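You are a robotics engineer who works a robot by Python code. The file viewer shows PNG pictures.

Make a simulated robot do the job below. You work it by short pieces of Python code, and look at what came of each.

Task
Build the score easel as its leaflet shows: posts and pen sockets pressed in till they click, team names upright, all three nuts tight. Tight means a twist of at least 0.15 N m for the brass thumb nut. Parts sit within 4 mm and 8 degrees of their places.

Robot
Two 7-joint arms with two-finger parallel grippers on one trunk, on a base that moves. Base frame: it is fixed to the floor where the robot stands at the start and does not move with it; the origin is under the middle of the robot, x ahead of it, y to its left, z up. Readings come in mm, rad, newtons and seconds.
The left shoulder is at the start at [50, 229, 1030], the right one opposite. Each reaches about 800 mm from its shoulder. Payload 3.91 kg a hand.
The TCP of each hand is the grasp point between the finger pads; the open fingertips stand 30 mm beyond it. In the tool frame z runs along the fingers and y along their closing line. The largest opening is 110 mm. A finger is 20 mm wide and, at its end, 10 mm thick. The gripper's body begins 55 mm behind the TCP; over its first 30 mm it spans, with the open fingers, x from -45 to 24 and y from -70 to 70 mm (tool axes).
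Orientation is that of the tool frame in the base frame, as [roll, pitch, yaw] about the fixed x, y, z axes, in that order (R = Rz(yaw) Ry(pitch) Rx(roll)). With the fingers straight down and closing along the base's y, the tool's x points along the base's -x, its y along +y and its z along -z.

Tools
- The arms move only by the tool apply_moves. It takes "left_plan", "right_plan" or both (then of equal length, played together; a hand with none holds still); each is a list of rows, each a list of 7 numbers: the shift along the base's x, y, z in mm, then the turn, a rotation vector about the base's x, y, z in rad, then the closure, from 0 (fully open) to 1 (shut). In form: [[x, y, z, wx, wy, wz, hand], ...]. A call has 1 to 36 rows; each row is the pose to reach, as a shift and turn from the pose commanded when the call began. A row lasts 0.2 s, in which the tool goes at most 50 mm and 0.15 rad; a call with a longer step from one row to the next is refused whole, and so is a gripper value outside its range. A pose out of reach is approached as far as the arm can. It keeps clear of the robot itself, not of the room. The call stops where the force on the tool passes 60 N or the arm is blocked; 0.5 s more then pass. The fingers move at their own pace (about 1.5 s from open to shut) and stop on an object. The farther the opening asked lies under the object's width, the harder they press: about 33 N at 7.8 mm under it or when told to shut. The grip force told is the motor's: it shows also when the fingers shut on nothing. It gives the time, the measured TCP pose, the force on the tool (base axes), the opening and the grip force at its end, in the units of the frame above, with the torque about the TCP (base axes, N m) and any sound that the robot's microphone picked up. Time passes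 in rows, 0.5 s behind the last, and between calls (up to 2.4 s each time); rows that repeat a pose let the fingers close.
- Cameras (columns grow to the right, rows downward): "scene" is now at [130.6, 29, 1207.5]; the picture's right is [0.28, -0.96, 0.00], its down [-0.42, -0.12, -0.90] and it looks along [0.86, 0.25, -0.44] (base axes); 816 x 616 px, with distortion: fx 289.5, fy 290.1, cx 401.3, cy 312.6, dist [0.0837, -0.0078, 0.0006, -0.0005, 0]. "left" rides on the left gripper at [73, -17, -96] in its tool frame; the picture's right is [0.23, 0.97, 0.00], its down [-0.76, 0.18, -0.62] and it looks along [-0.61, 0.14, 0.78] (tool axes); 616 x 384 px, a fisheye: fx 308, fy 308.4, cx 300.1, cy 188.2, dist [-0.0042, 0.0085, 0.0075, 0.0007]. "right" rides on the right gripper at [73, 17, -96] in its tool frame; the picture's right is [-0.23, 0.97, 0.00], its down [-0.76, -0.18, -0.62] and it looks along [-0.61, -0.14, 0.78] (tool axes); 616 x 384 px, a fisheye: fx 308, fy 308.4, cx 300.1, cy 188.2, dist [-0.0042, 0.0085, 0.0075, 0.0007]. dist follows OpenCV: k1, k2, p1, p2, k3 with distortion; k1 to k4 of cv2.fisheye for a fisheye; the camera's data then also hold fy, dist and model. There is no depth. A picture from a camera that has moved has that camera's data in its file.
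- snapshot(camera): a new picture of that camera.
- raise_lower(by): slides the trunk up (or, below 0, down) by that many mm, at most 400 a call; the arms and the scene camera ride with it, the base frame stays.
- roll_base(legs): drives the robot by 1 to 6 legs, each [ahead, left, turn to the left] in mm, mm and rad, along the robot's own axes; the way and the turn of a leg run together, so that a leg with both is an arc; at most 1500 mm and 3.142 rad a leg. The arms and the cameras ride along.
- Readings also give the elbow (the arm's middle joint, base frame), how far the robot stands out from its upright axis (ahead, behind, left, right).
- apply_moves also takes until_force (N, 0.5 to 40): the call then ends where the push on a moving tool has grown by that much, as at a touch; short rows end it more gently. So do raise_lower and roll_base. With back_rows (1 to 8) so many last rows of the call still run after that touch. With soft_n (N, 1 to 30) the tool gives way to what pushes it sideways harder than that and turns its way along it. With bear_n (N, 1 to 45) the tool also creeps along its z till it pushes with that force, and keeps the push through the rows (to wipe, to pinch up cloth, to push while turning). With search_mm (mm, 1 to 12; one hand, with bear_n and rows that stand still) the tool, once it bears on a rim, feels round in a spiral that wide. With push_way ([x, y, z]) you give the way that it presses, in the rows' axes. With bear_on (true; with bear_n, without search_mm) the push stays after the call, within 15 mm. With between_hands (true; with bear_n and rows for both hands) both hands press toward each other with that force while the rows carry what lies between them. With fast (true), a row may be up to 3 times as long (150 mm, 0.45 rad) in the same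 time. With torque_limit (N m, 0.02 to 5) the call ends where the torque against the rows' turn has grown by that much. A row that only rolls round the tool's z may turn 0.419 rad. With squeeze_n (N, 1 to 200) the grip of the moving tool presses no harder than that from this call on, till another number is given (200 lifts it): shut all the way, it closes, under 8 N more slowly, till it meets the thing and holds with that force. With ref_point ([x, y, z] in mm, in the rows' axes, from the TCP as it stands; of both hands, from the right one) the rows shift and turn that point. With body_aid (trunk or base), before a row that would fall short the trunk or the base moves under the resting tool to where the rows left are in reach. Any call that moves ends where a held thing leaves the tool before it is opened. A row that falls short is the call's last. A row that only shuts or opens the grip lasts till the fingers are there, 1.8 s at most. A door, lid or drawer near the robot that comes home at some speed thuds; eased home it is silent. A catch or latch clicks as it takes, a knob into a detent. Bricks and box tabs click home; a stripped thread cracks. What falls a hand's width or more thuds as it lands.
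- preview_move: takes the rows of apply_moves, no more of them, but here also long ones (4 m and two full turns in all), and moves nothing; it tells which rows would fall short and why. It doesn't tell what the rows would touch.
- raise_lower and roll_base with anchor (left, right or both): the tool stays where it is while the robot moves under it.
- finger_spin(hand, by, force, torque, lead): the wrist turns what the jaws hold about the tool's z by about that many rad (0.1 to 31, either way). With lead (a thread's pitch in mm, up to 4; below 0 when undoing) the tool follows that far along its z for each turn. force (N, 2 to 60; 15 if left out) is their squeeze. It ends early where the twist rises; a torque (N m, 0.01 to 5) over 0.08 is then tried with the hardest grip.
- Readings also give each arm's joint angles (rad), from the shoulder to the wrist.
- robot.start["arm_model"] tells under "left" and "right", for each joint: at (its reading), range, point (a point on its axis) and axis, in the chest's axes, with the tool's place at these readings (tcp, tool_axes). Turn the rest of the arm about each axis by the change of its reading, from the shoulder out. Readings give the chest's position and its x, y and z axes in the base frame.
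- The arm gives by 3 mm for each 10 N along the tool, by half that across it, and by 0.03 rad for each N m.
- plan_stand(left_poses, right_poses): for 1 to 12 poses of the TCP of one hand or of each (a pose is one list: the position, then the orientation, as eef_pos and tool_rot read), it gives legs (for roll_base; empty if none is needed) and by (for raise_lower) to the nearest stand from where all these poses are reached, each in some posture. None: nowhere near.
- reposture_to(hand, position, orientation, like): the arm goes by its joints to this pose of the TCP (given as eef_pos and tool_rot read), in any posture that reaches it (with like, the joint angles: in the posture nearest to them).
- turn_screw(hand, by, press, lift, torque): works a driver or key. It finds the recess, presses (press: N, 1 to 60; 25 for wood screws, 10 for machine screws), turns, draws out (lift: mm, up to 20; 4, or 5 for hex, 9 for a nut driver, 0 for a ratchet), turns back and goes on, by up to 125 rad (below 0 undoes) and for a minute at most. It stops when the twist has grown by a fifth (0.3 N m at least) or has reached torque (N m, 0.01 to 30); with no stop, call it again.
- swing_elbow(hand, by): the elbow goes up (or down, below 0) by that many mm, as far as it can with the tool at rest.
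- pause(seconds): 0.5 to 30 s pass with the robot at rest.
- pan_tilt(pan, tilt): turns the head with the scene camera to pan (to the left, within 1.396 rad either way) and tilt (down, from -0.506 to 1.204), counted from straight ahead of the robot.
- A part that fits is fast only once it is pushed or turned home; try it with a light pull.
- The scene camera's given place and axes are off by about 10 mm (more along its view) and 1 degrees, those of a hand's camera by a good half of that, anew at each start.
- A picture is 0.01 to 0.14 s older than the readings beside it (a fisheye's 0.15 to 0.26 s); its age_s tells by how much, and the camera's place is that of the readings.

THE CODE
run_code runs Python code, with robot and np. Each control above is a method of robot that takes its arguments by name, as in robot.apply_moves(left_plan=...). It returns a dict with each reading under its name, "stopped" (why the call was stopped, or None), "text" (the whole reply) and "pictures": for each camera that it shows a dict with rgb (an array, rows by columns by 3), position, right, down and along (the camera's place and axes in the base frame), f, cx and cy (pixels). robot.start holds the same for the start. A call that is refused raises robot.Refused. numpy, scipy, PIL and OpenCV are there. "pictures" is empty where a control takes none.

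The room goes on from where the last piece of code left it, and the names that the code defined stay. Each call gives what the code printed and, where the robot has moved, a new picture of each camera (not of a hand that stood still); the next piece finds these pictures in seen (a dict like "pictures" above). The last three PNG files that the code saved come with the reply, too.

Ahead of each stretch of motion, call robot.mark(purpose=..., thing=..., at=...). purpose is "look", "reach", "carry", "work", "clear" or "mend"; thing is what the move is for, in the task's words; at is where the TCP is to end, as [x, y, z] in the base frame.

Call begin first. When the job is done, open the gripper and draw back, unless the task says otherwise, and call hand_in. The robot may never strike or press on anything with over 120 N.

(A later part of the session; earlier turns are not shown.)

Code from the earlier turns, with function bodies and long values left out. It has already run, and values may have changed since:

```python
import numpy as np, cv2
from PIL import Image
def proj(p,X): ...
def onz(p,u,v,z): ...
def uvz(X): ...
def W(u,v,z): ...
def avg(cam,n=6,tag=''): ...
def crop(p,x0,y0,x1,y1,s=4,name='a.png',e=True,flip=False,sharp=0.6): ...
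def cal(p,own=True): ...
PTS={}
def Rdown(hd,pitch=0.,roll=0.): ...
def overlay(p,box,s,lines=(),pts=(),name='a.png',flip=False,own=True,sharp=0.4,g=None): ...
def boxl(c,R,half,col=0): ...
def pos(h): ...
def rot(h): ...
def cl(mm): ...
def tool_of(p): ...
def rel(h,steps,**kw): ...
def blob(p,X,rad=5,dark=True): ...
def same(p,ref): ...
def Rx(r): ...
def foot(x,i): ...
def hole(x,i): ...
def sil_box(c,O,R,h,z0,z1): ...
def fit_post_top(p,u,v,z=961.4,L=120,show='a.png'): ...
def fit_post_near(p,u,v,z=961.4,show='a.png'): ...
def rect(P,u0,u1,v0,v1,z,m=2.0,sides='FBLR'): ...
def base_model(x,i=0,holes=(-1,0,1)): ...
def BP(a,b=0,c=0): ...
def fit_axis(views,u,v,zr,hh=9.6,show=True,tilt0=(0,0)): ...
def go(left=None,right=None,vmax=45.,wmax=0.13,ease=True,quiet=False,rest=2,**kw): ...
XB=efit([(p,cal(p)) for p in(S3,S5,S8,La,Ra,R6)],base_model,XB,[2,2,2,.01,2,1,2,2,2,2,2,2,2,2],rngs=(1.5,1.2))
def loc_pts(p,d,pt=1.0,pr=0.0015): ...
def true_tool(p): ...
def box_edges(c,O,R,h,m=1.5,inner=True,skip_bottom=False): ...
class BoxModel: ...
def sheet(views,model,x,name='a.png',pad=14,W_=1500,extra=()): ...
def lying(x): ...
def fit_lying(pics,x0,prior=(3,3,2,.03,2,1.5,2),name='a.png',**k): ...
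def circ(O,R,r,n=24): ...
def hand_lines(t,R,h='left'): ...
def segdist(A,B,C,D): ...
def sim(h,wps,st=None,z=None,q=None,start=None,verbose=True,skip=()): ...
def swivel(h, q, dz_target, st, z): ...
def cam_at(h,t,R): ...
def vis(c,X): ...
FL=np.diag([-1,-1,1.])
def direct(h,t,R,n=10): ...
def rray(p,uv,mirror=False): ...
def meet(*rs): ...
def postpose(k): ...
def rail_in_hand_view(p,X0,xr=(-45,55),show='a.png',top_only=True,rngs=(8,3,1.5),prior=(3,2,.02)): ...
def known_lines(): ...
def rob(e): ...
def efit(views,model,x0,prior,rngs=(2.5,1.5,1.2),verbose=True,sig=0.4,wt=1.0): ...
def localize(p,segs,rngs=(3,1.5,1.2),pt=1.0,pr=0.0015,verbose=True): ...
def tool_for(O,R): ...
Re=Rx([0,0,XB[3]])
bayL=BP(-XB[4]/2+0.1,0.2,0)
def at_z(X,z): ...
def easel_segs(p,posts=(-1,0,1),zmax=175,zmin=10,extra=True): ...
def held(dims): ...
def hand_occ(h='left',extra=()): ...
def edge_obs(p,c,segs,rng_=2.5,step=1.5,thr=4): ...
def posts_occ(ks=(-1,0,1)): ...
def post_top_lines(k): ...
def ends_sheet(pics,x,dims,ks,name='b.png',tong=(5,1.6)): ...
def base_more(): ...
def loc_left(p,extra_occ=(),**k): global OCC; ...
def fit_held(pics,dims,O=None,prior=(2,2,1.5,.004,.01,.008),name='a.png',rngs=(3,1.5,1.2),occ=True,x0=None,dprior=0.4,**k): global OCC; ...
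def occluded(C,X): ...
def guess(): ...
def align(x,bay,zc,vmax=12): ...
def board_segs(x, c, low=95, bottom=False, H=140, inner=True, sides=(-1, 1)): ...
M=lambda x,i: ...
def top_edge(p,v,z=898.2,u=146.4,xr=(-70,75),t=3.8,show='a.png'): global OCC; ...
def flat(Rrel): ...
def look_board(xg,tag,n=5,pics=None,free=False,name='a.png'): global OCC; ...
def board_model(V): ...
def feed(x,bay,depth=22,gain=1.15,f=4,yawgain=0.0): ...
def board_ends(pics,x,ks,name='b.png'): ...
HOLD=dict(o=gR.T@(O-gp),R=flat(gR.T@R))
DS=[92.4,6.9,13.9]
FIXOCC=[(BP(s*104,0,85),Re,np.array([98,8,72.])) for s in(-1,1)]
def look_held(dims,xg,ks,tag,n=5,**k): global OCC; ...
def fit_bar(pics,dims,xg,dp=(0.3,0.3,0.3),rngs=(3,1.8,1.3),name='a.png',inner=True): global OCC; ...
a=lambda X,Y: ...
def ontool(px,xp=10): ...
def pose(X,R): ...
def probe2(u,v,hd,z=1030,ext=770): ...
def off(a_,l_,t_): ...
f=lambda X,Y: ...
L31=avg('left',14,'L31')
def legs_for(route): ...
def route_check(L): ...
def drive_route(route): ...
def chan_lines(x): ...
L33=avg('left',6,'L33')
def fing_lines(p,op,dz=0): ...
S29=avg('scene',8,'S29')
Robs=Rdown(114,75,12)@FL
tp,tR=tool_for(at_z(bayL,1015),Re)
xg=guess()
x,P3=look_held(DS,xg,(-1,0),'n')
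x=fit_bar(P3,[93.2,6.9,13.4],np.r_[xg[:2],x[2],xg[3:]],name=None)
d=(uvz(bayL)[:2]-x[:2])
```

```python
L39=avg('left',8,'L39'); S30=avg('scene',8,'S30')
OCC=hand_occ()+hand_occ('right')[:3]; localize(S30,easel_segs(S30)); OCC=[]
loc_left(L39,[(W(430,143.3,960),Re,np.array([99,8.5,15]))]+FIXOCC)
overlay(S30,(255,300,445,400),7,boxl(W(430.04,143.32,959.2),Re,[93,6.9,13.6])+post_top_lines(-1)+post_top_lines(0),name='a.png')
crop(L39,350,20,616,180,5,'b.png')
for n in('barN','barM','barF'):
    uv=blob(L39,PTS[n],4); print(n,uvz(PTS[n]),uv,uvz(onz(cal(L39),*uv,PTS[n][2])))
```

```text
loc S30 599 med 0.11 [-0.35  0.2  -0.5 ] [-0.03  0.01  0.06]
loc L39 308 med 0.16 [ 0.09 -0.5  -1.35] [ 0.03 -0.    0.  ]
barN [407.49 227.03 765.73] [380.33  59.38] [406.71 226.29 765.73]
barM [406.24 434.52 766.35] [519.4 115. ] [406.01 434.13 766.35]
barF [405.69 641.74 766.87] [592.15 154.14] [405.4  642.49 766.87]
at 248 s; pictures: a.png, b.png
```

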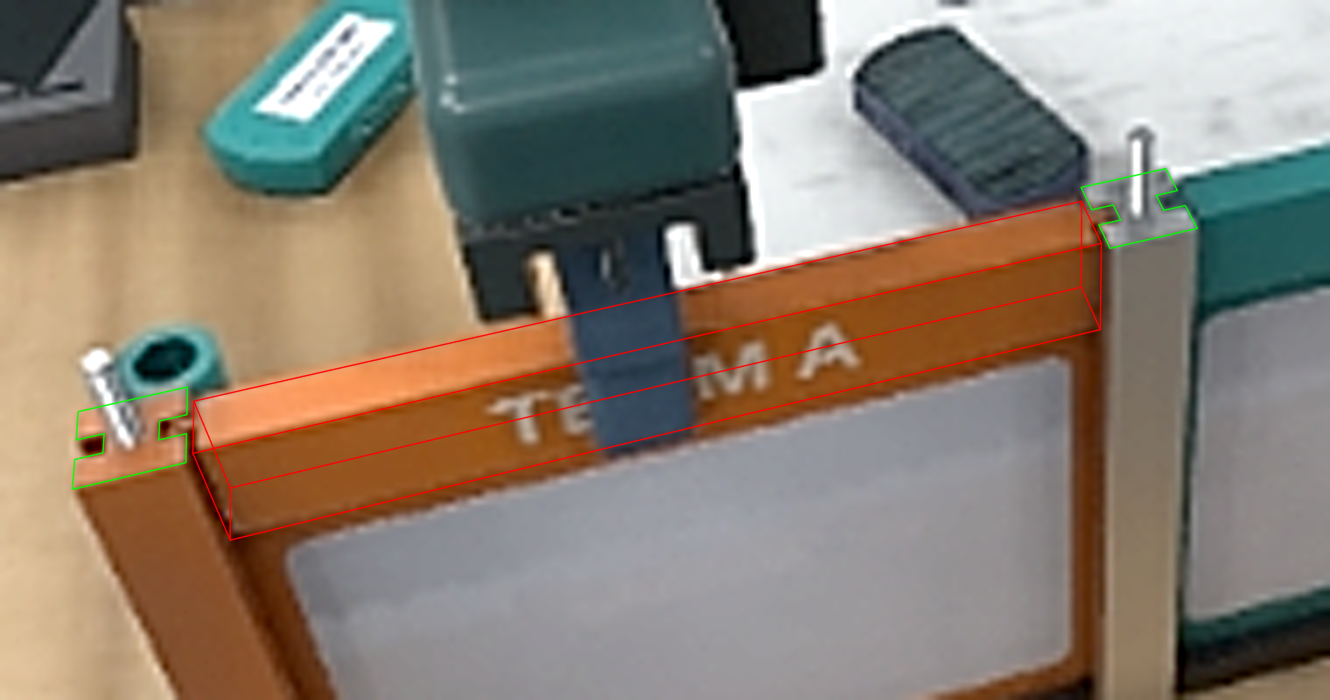

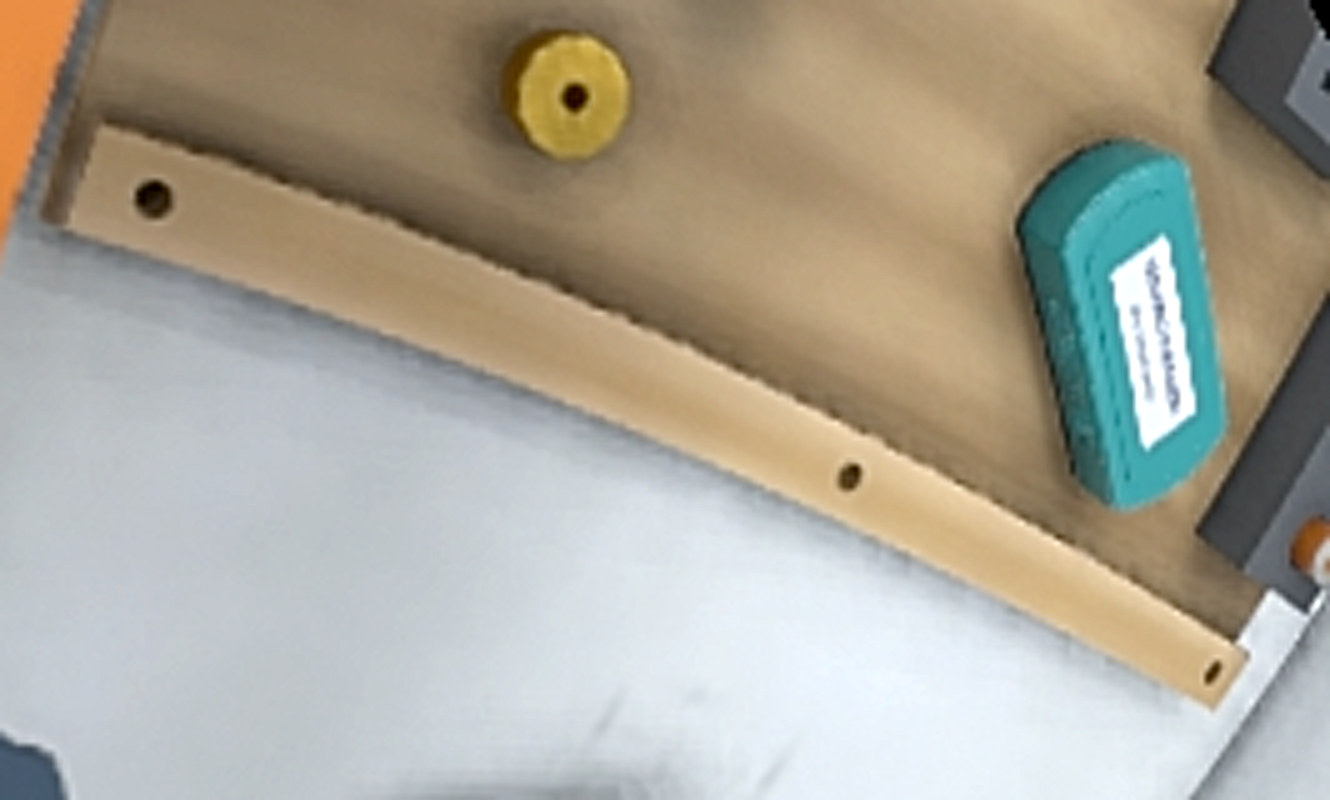

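```python
p0=pos('left'); Rg=Rdown(90.2)
wps=[(at_z(p0,1045),rot('left')),(W(406,330,1020),Rdown(60)),(W(406,425,900),Rg),(W(406,434.3,822),Rg),(W(406,434.3,787),Rg)]
q=sim('left',wps)
robot.mark(purpose='clear',thing='TEAM A name strip',at=[float(a) for a in at_z(p0,1045)])
rel('left',[((0,0,0),None,cl(30))],quiet=True)
go(left=[(at_z(p0,1045),rot('left'),cl(36))],rest=0,quiet=True)
robot.mark(purpose='reach',thing='top bar',at=[float(a) for a in W(406,434.3,787)])
r=go(left=[(W(406,330,1020),Rdown(60),cl(44)),(W(406,425,900),Rg),(W(406,434.3,822),)])
L40=avg('left',6,'L40'); t,R=true_tool(L40); print(uvz(t))
uv=blob(L40,W(406,434.3,766),8); print(uv,uvz(onz(cal(L40),*uv,765.7)))
overlay(L40,(180,0,440,260),5,boxl(*lying([406,434.3,765.7,np.radians(90.18),222,11,10]))+fing_lines(L40,44),name='a.png')
```

```text
at [ 420.  145. 1045.] q [ 1.92  1.02 -1.62  2.15  1.86 -1.68  0.21] elbow [ 126.  187. 1197.] err 0.000
  at [ 406.  330. 1020.] q [ 1.85  0.98 -1.74  1.52  1.72 -1.64  0.64] elbow [ 139.  194. 1185.] err 0.000
  at [406. 425. 900.] q [ 1.59  0.79 -1.8   0.99  1.7  -1.4   0.83] elbow [ 201.  210. 1137.] err 0.000
  at [406. 434. 822.] q [ 1.44  0.7  -1.8   0.81  1.72 -1.27  0.74] elbow [ 227.  209. 1098.] err 0.000
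  at [406. 434. 787.] q [ 1.36  0.65 -1.8   0.72  1.73 -1.21  0.7 ] elbow [ 240.  205. 1079.] err 0.000
  margin (np.float64(0.32), 6) maxerr 0.000 {'upper': (58, 'postL', [406.0, 434.0, 787.0])}
t 253.0 stopped: None
  left uvz [405.61 436.66 821.4 ] z [0.002, 0.0, -1.0] y [-1.0, -0.005, -0.002] Fuvz [-0.37  0.21  0.9 ] T [0.01 0.02 0.  ] open 44.0 gf 0.1 
    q [1.415, 0.696, -1.761, 0.798, 1.689, -1.279, 0.738] elbow [ 230.  207. 1097.] chest 1137.7
  >> left joints allow a turn about the tool's z of: [3.665, -2.269]
  >> stops so far: 1
[406.08 436.84 821.09]
[300.61 118.01] [406.33 436.63 765.7 ]
at 253 s; pictures: scene, left, a.png
```

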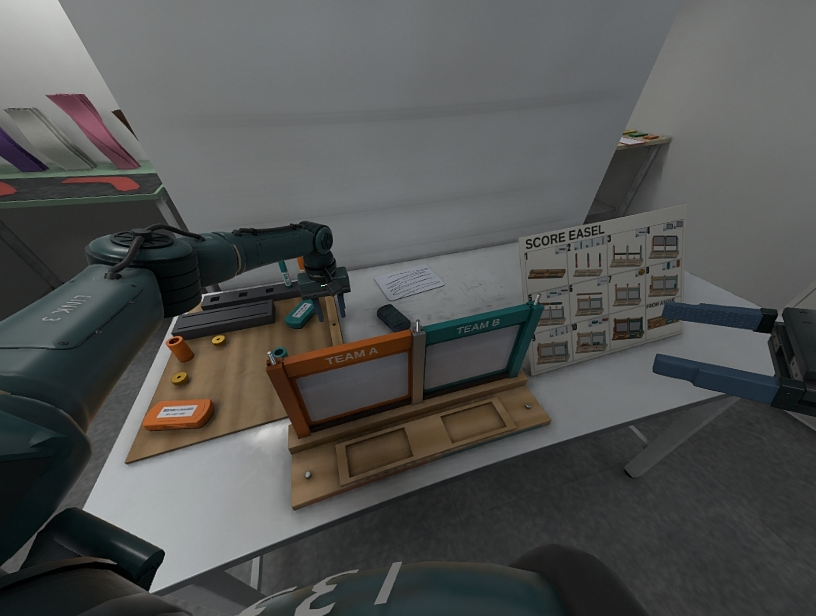

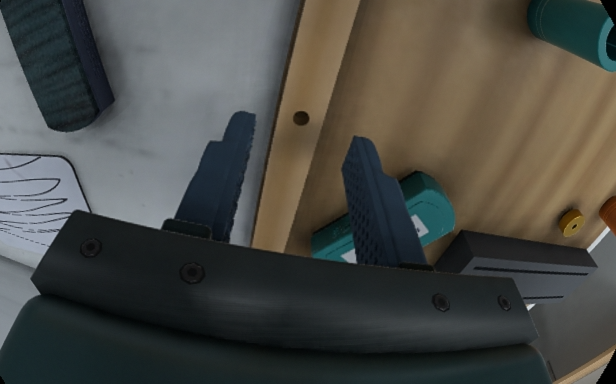

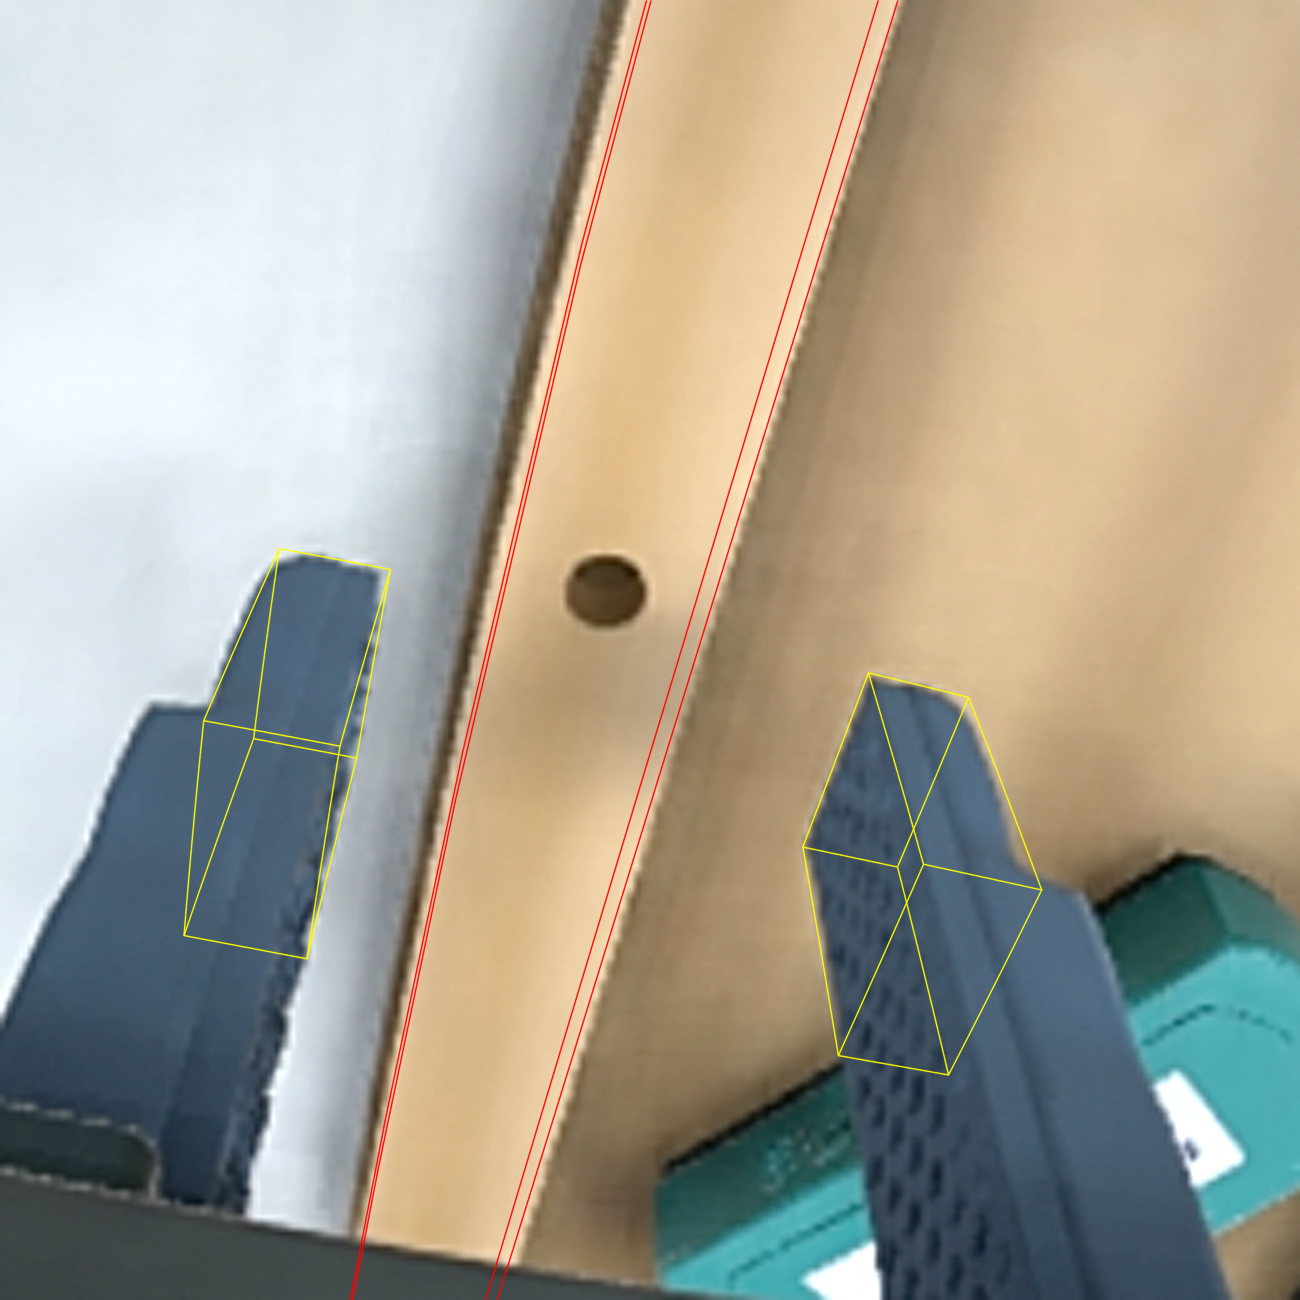

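```python
r=rel('left',[((0.2,-0.3,-z),) for z in (8,16,23,28,31,33.5,33.5)],until_force=3)
r=rel('left',[((0,0,0),None,1.0)]*2)
L41=avg('left',6,'L41'); t,R=true_tool(L41); print(uvz(t))
uv=blob(L41,W(406.3,436.6,765.7),12); Xh=onz(cal(L41),*uv,765.7); print(uv,uvz(Xh),'in tool',R.T@(Xh-t))
overlay(L41,(180,0,440,260),5,boxl(*lying([406.3,436.6,765.7,np.radians(90.18),222,12,10]))+[circ(Xh,np.eye(3),4.25)],name='a.png')
```

```text
t 254.9 stopped: None
  left uvz [406.08 434.51 788.2 ] z [0.002, -0.002, -1.0] y [-1.0, -0.007, -0.002] Fuvz [-0.32  0.43  0.7 ] T [-0.03 -0.01  0.06] open 44.0 gf 0.1 
    q [1.342, 0.656, -1.745, 0.728, 1.686, -1.229, 0.71] elbow [ 238.  205. 1076.] chest 1137.7
  >> left joints allow a turn about the tool's z of: [3.665, -2.269]
  >> stops so far: 1
t 255.9 stopped: None
  left uvz [406.27 434.56 788.3 ] z [0.002, -0.002, -1.0] y [-1.0, -0.007, -0.002] Fuvz [ 0.14  0.24 -0.2 ] T [0.02 0.01 0.01] open 23.3 gf 32.9 
    q [1.342, 0.656, -1.744, 0.728, 1.688, -1.229, 0.71] elbow [ 238.  205. 1076.] chest 1137.7
  >> left joints allow a turn about the tool's z of: [3.665, -2.269]
  >> stops so far: 1
[407.04 433.09 786.96]
[300.19 154.59] [407.17 434.29 765.7 ] in tool [-1.23 -0.12 21.25]
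at 256 s; pictures: scene, left, a.png
```

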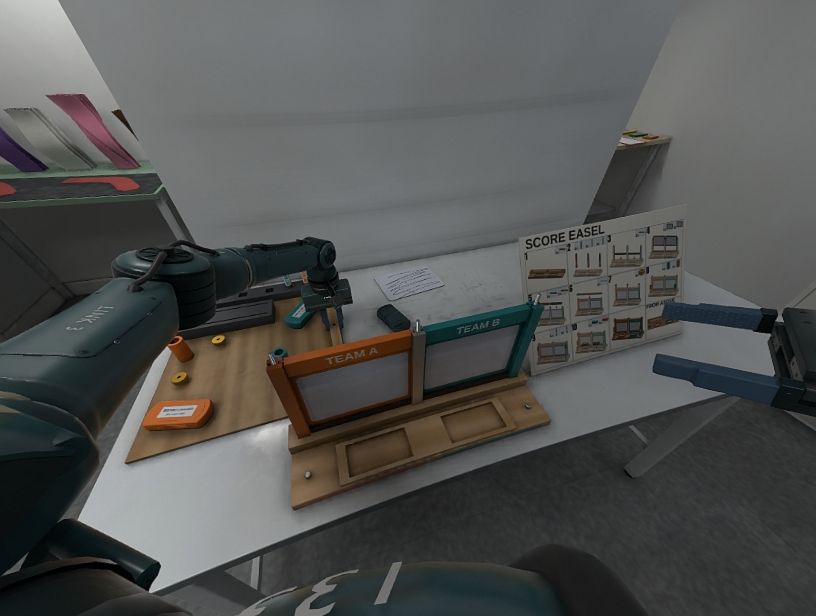

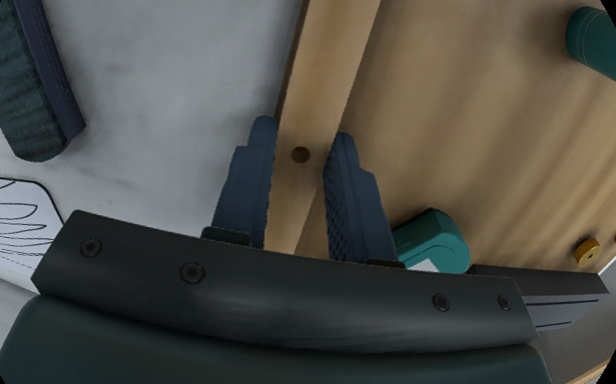

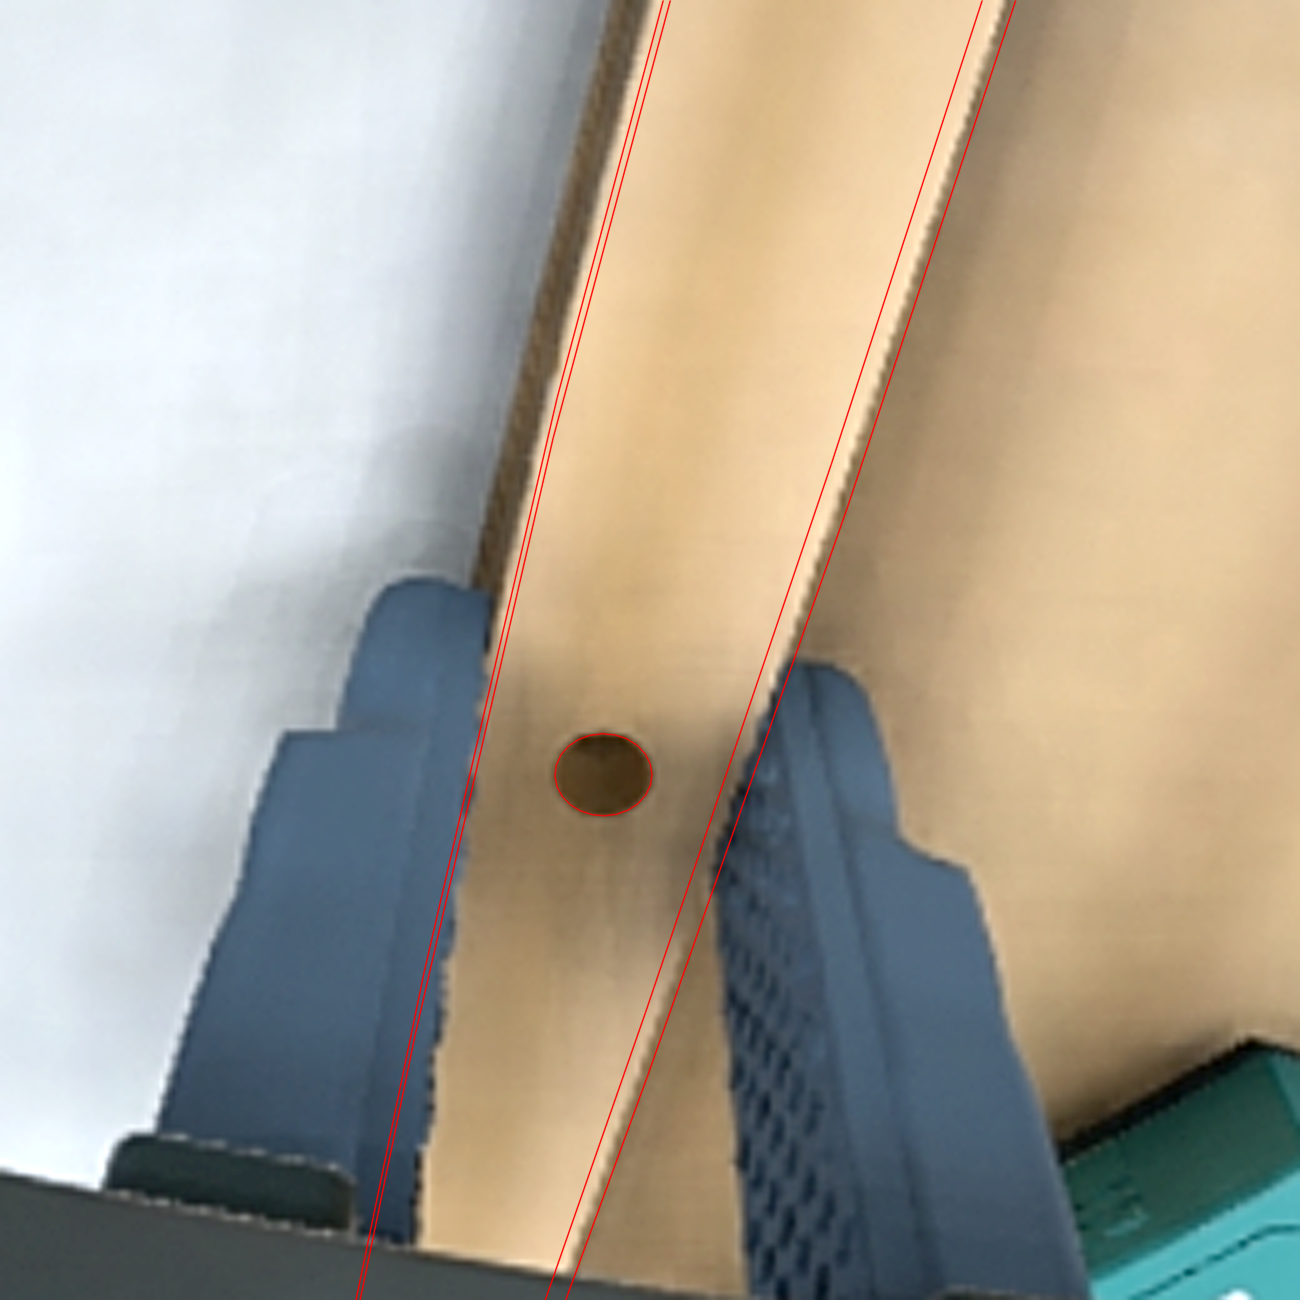

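```python
HOLD['o']=np.array([-1.2,-0.1,26.7]); HOLD['R']=rot('left').T@Rx([0,0,np.radians(90.35)]); print(HOLD['R'].round(4))
barT=BP(0.1,0.2,0)
tp,tR=tool_for(at_z(barT,1008),Re); print(uvz(tp))
p0=pos('left'); R0=rot('left')
wps=[(at_z(p0,900),R0),(W(410,425,1046),R0),(at_z(tp,1046),tR),(tp,)]
sim('left',wps)
robot.mark(purpose='carry',thing='top bar',at=[float(a) for a in at_z(tp,1006)])
r=go(left=wps,vmax=42,wmax=0.11)
S31=avg('scene',6,'S31'); R20=avg('right',6,'R20'); L42=avg('left',6,'L42'); print(guess())
```

```text
[[-1.  0.  0.]
 [ 0.  1. -0.]
 [-0. -0. -1.]]
[ 532.78  143.85 1034.7 ]
  at [406. 435. 900.] q [ 1.56  0.76 -1.74  0.91  1.67 -1.43  0.79] elbow [ 210.  211. 1131.] err 0.000
  at [ 410.  425. 1046.] q [ 1.82  0.75 -1.7   0.93  1.69 -1.71  0.81] elbow [ 209.  206. 1193.] err 0.000
  at [ 533.  144. 1046.] q [ 1.83  0.65 -1.57  1.84  1.81 -1.67  0.27] elbow [ 240.  204. 1203.] err 0.000
  at [ 533.  144. 1035.] q [ 1.81  0.65 -1.58  1.85  1.79 -1.65  0.27] elbow [ 240.  205. 1198.] err 0.001
  margin (np.float64(0.3), 6) maxerr 0.001 {}
t 261.0 stopped: None
  left uvz [ 533.37  142.6  1034.1 ] z [-0.0, 0.003, -1.0] y [-0.002, 1.0, 0.003] Fuvz [-0.51 -0.03 -0.8 ] T [-0.    0.01  0.01] open 23.3 gf 33.4 
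    q [1.841, 0.649, -1.618, 1.85, 1.808, -1.625, 0.272] elbow [ 239.  206. 1208.] chest 1136.0
  >> left joints allow a turn about the tool's z of: [3.316, -2.793]
  >> stops so far: 1
[ 534.38  142.92 1007.58    0.     -0.      0.  ]
at 261 s; pictures: scene, left
```

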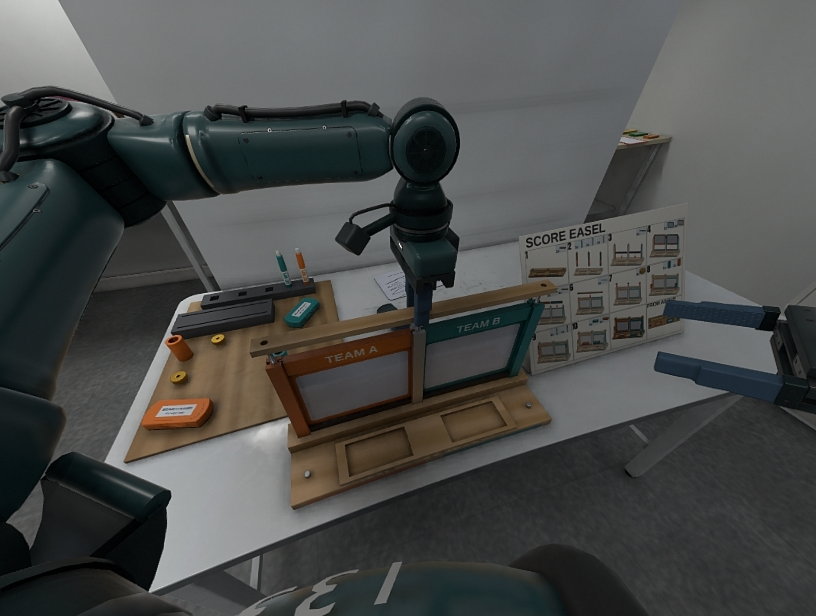

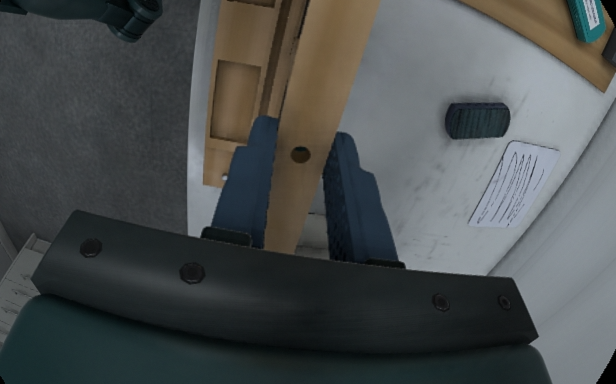

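```python
DB=[222,12,5]
FIXOCC+= [(W(430,143.3,959.2),Re,np.array([94,8.5,14.5])),(W(638,144.1,959.2),Re,np.array([94,8.5,14.5]))] if len(FIXOCC)<6 else []
print(len(FIXOCC))
def look_bar(tag,xg,pics=None):
    global OCC
    S,R_,L=pics or (avg('scene',6,'S'+tag),avg('right',6,'R'+tag),avg('left',6,'L'+tag))
    O,R=W(*xg[:3]),Rx(xg[3:6]); ho=[(O,R,np.array(DB)+[3,2,2])]+FIXOCC
    OCC=hand_occ()+ho+hand_occ('right')[:3]
    try:
        for p in(S,R_): localize(p,easel_segs(p,zmax=150),verbose=False)
    finally: OCC=[]
    loc_left(L,ho,verbose=False); print('dd',[np.r_[p['dd'][:3],np.degrees(p['dd'][3:])].round(2).tolist() for p in(S,R_,L)])
    x=fit_bar((S,R_,L),DB,xg,dp=(2,0.3,0.5),name=None)
    return x,(S,R_,L)
def bar_sheet(pics,x,name='a.png'):
    O,R=W(*x[:3]),Rx(x[3:6]); rows=[]
    for p in pics:
        row=[]
        for k in(-1,0,1):
            H=O+R@[k*207.8,0,x[8]]; uv=proj(cal(p),H-[0,0,10]).astype(int); uv=np.clip(uv,24,np.array(p['rgb'].shape[1::-1])-24)
            T=BP(k*XB[4]+0.1,0.2,0)
            L=post_top_lines(k)+boxl(O,R,x[6:9])+[(circ(H,R,4.25),3),(circ(at_z(T,996),R,2.5),2),([at_z(T,974),at_z(T,H[2])],2)]
            row.append(overlay(p,(uv[0]-24,uv[1]-24,uv[0]+24,uv[1]+24),10,L,name=None,sharp=0.2,g=0.55))
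        rows.append(np.hstack(row))
    Image.fromarray(np.vstack(rows)).save(name)
x,P3=look_bar('o',guess(),(S31,R20,L42)); bar_sheet(P3[:2],x)
print(uvz(barT))
for k in(-1,1):
    H=W(*x[:3])+Rx(x[3:6])@[k*207.8,0,x[8]]
    uv=blob(S31,H,4); print(k,'S hole',uvz(onz(cal(S31),*uv,H[2])),'model',uvz(H),'stud',uvz(BP(k*XB[4]+0.1,0.2,0)))
uv=blob(L42,W(*x[:3])+[0,0,5],12); print('L hole',uvz(onz(cal(L42),*uv,x[2]+x[8])))
```

```text
4
dd [[-0.21, 0.27, -0.46, -0.03, 0.02, 0.06], [0.43, 3.03, -1.18, -0.14, -0.03, 0.03], [-0.83, -0.98, -0.88, 0.05, -0.05, 0.0]]
efit n [570, 426, 87] med|e| 0.13 x [533.5147, 142.4048, 1006.5798, 0.0086, -0.0005, -0.0029, 223.6705, 11.7957, 4.8116, 0.1248, 0.1329, -0.2952] sd [0.175, 0.155, 0.132, 0.004, 0.001, 0.001, 0.193, 0.096, 0.094, 0.08, 0.084, 0.102]
[533.94 143.71 789.4 ]
-1 S hole [ 325.44  143.53 1011.29] model [ 325.71  142.97 1011.29] stud [326.13 142.92 789.4 ]
1 S hole [ 741.26  141.88 1011.49] model [ 741.31  141.76 1011.49] stud [741.75 144.51 789.4 ]
L hole [ 533.97  141.66 1011.39]
at 261 s; pictures: a.png
```

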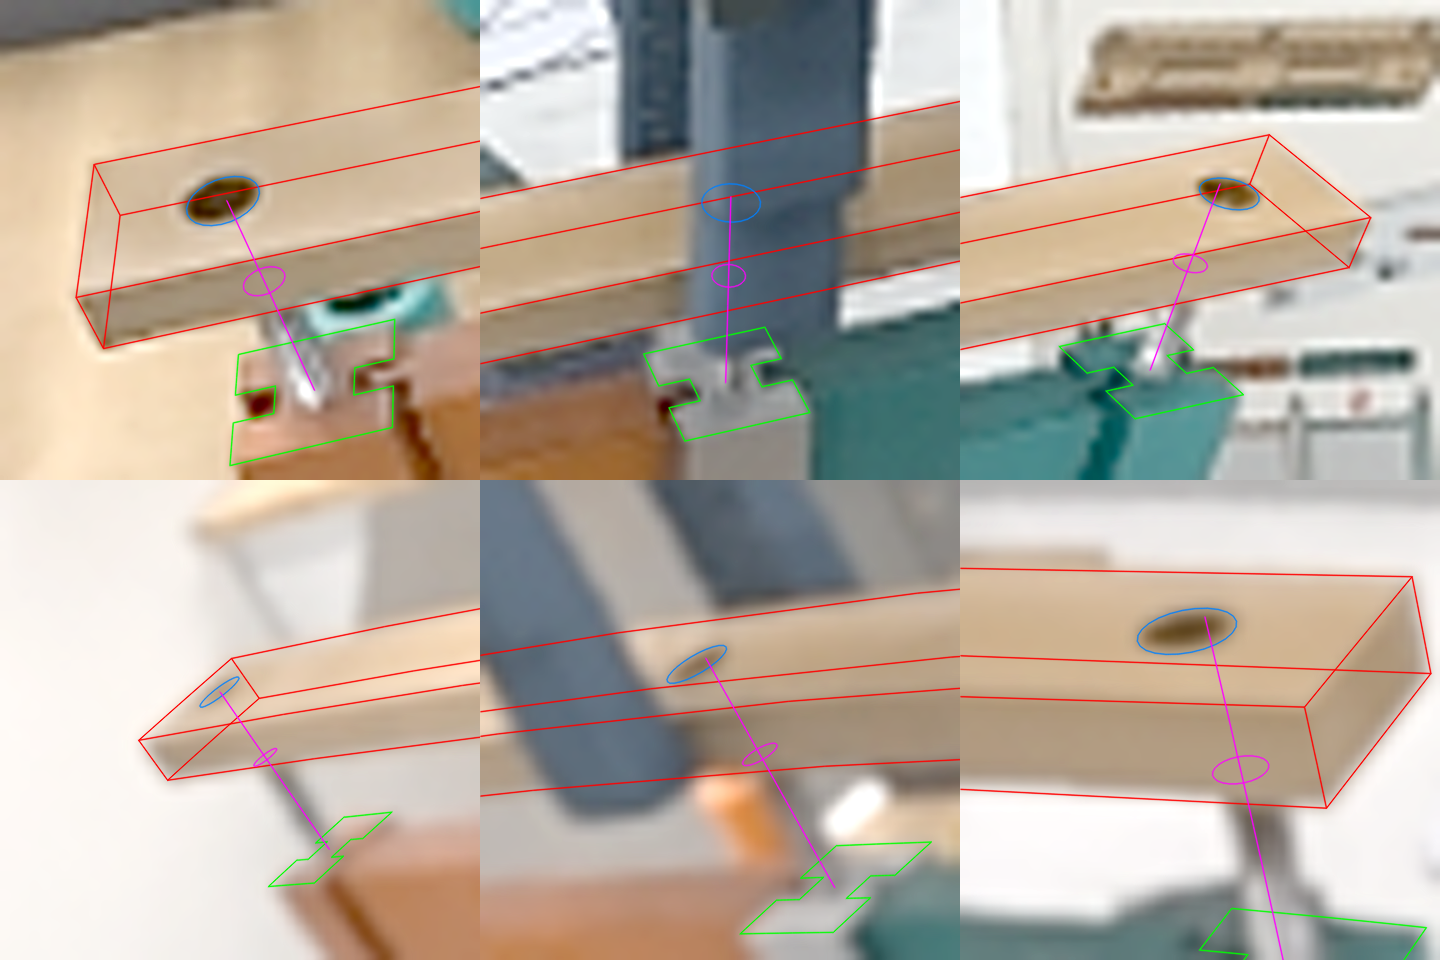

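```python
r=rel('left',[((0.45,1.3,-1.5),(0,0,0.007)),((0.45,1.3,-3),(0,0,0.007)),((0.45,1.3,-3),(0,0,0.007))])
xg=x.copy(); xg[:3]+=[0.45,1.3,-3]; xg[5]+=0.007
x,P3=look_bar('p',xg); bar_sheet(P3[:2],x)
for k in(-1,0,1):
    H=W(*x[:3])+Rx(x[3:6])@[k*207.8,0,x[8]]; print(k,(uvz(H)-uvz(BP(k*XB[4]+0.1,0.2,0)))[:2])
```

```text
t 261.8 stopped: None
  left uvz [ 534.9   143.84 1031.6 ] z [0.002, 0.005, -1.0] y [-0.002, 1.0, 0.005] Fuvz [-0.72 -0.4  -0.9 ] T [ 0.01 -0.02  0.01] open 23.3 gf 33.1 
    q [1.836, 0.649, -1.621, 1.848, 1.801, -1.621, 0.269] elbow [ 238.  205. 1202.] chest 1136.0
  >> left joints allow a turn about the tool's z of: [3.316, -2.793]
  >> stops so far: 1
dd [[-0.2, 0.25, -0.51, -0.02, 0.02, 0.06], [0.35, 3.1, -1.23, -0.14, -0.03, 0.03], [0.24, -0.21, -0.75, 0.01, -0.02, 0.03]]
efit n [562, 424, 84] med|e| 0.12 x [534.5492, 143.9281, 1004.8288, 0.0094, -0.0009, -0.0007, 223.9343, 11.9922, 4.88, -0.0025, 0.0131, -0.0118] sd [0.181, 0.163, 0.137, 0.004, 0.001, 0.001, 0.203, 0.097, 0.094, 0.08, 0.084, 0.104]
-1 [0.61 1.12]
0 [0.6  0.17]
1 [ 0.59 -0.78]
at 262 s; pictures: scene, left, a.png
```

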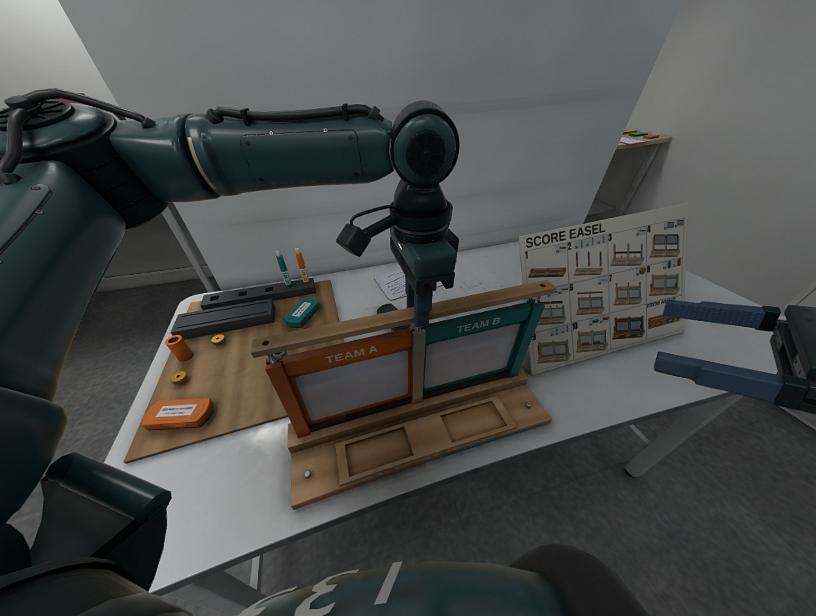

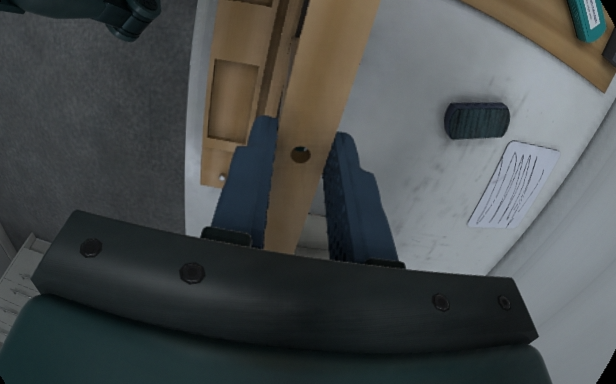

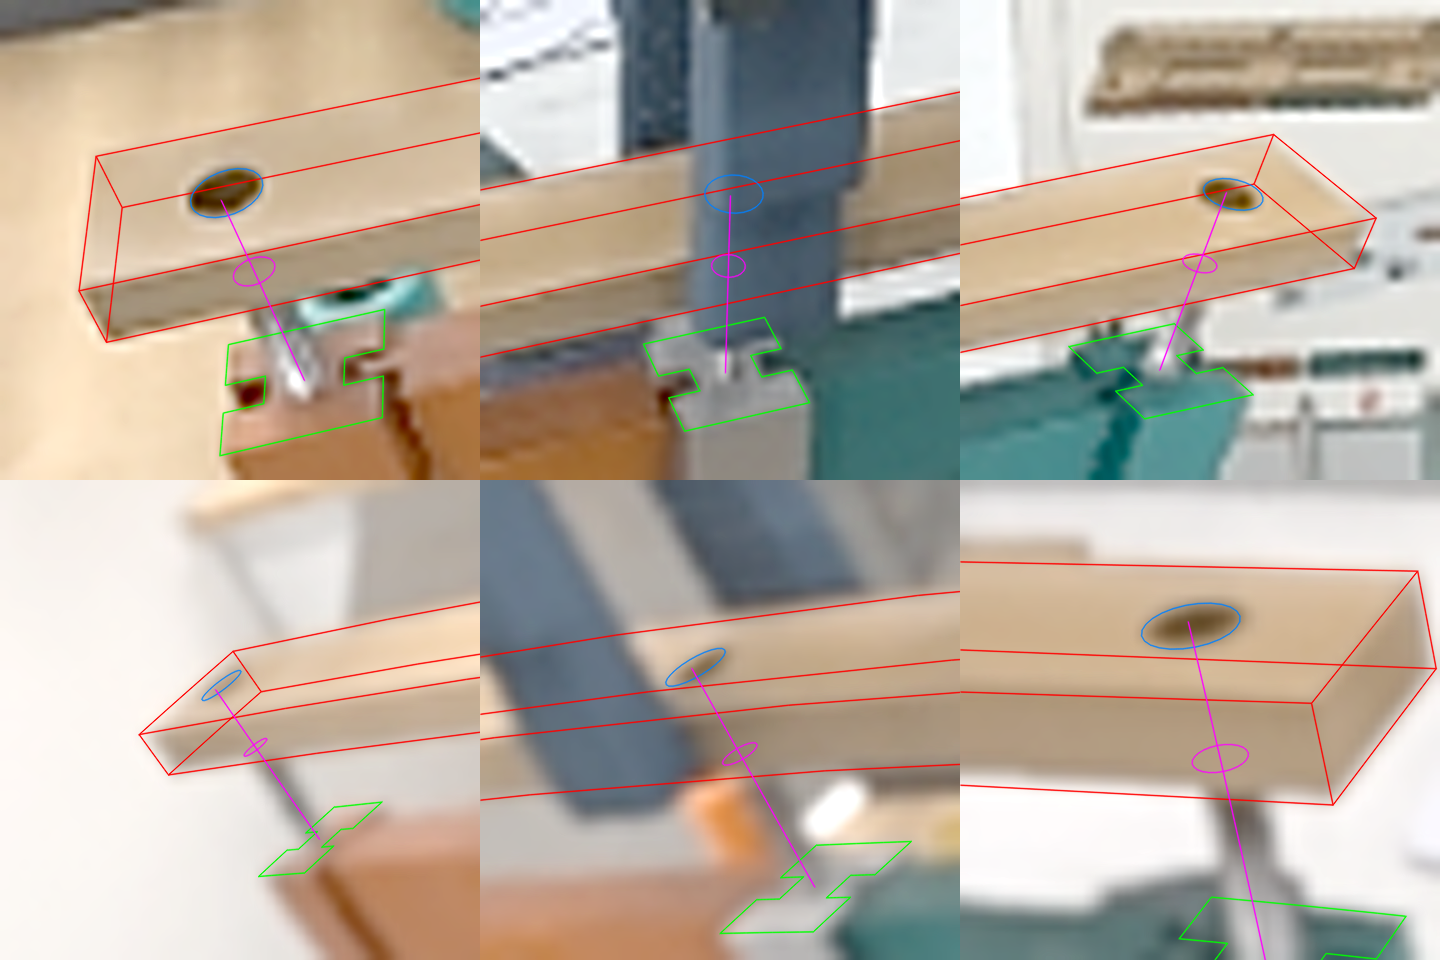

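```python
w=(0,0,0.0035)
r=rel('left',[((-0.5,-0.2,-z),w) for z in (0.5,2,3.5,5,6.5,8.5,11,15,19,22.5,24.5,26,27.5,29,30.5)],until_force=3.5)
print(guess())
```

```text
t 265.1 stopped: stopped in row 14 (left hand): the force on the tool changed by as much as was asked; the commanded pose now lies on the row's line, as far along as the tool got
  left uvz [ 533.07  144.49 1006.3 ] z [-0.001, 0.002, -1.0] y [-0.011, 1.0, 0.002] Fuvz [ 1.26 -0.08  0.6 ] T [ 0.01 -0.02  0.02] open 23.3 gf 32.5 
    q [1.791, 0.656, -1.641, 1.869, 1.752, -1.583, 0.288] elbow [ 239.  207. 1190.] chest 1135.9
  >> left joints allow a turn about the tool's z of: [3.316, -2.793]
  >> stops so far: 1
  >> stopped in row 14 (left hand): the force on the tool changed by as much as was asked; the commanded pose now lies on the row's line, as far along as the tool got
[534.24 144.45 979.6    0.    -0.     0.01]
at 265 s; pictures: scene, left
```

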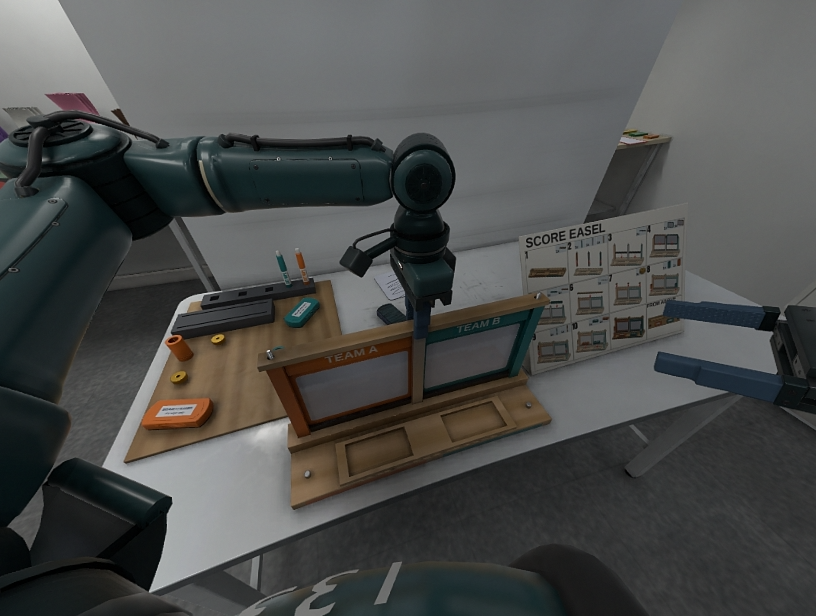

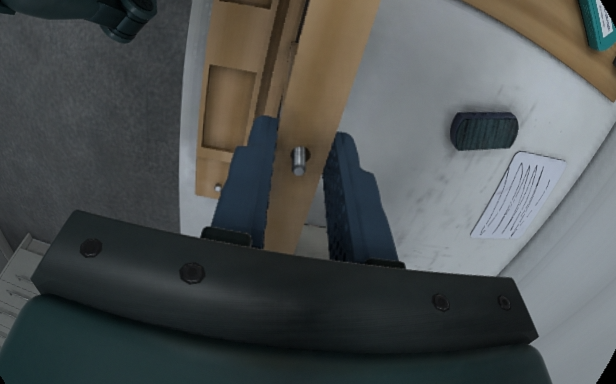

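```python
xg=np.r_[533.94,143.7,979,0,0,0.004]
x,P3=look_bar('q',xg); bar_sheet(P3[:2],x)
L=P3[2]; T=BP(0.1,0.2,0)
im1=overlay(L,(270,130,330,190),12,[circ(at_z(T,984),np.eye(3),4.25),(circ(at_z(T,984),np.eye(3),2.5),1),(circ(at_z(T,996),np.eye(3),2.5),2)],name=None)
crop(L,270,130,330,190,12,'b.png'); Image.fromarray(np.hstack([im1,np.array(Image.open('b.png'))])).save('b.png')
# nut close-ups
ims=[]
for p,n in((L39,'nutA'),(L33,'nutB'),(L31,'nutC')):
    uv=proj(cal(p),PTS[n]).astype(int); y0=max(uv[1]-25,0); ims.append(overlay(p,(uv[0]-25,y0,uv[0]+25,y0+50),10,[circ(PTS[n],np.eye(3),12.5)],name=None))
Image.fromarray(np.hstack(ims)).save('c.png'); print([uvz(PTS[n]) for n in('nutA','nutB','nutC')])
```

```text
dd [[-0.2, 0.28, -0.44, -0.03, 0.02, 0.06], [0.44, 3.09, -1.22, -0.15, -0.03, 0.03], [-0.37, -1.1, -0.8, 0.05, -0.03, 0.01]]
efit n [528, 415, 84] med|e| 0.12 x [533.724, 143.8707, 979.4488, 0.0023, -0.0015, 0.0071, 223.9421, 11.9682, 4.8981, 0.0386, 0.0841, -0.1267] sd [0.191, 0.174, 0.162, 0.004, 0.001, 0.001, 0.212, 0.096, 0.097, 0.082, 0.084, 0.105]
[array([352.37, 306.8 , 770.14]), array([134.75, 461.16, 771.18]), array([ 77.62, 362.99, 771.26])]
at 265 s; pictures: a.png, b.png, c.png
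```

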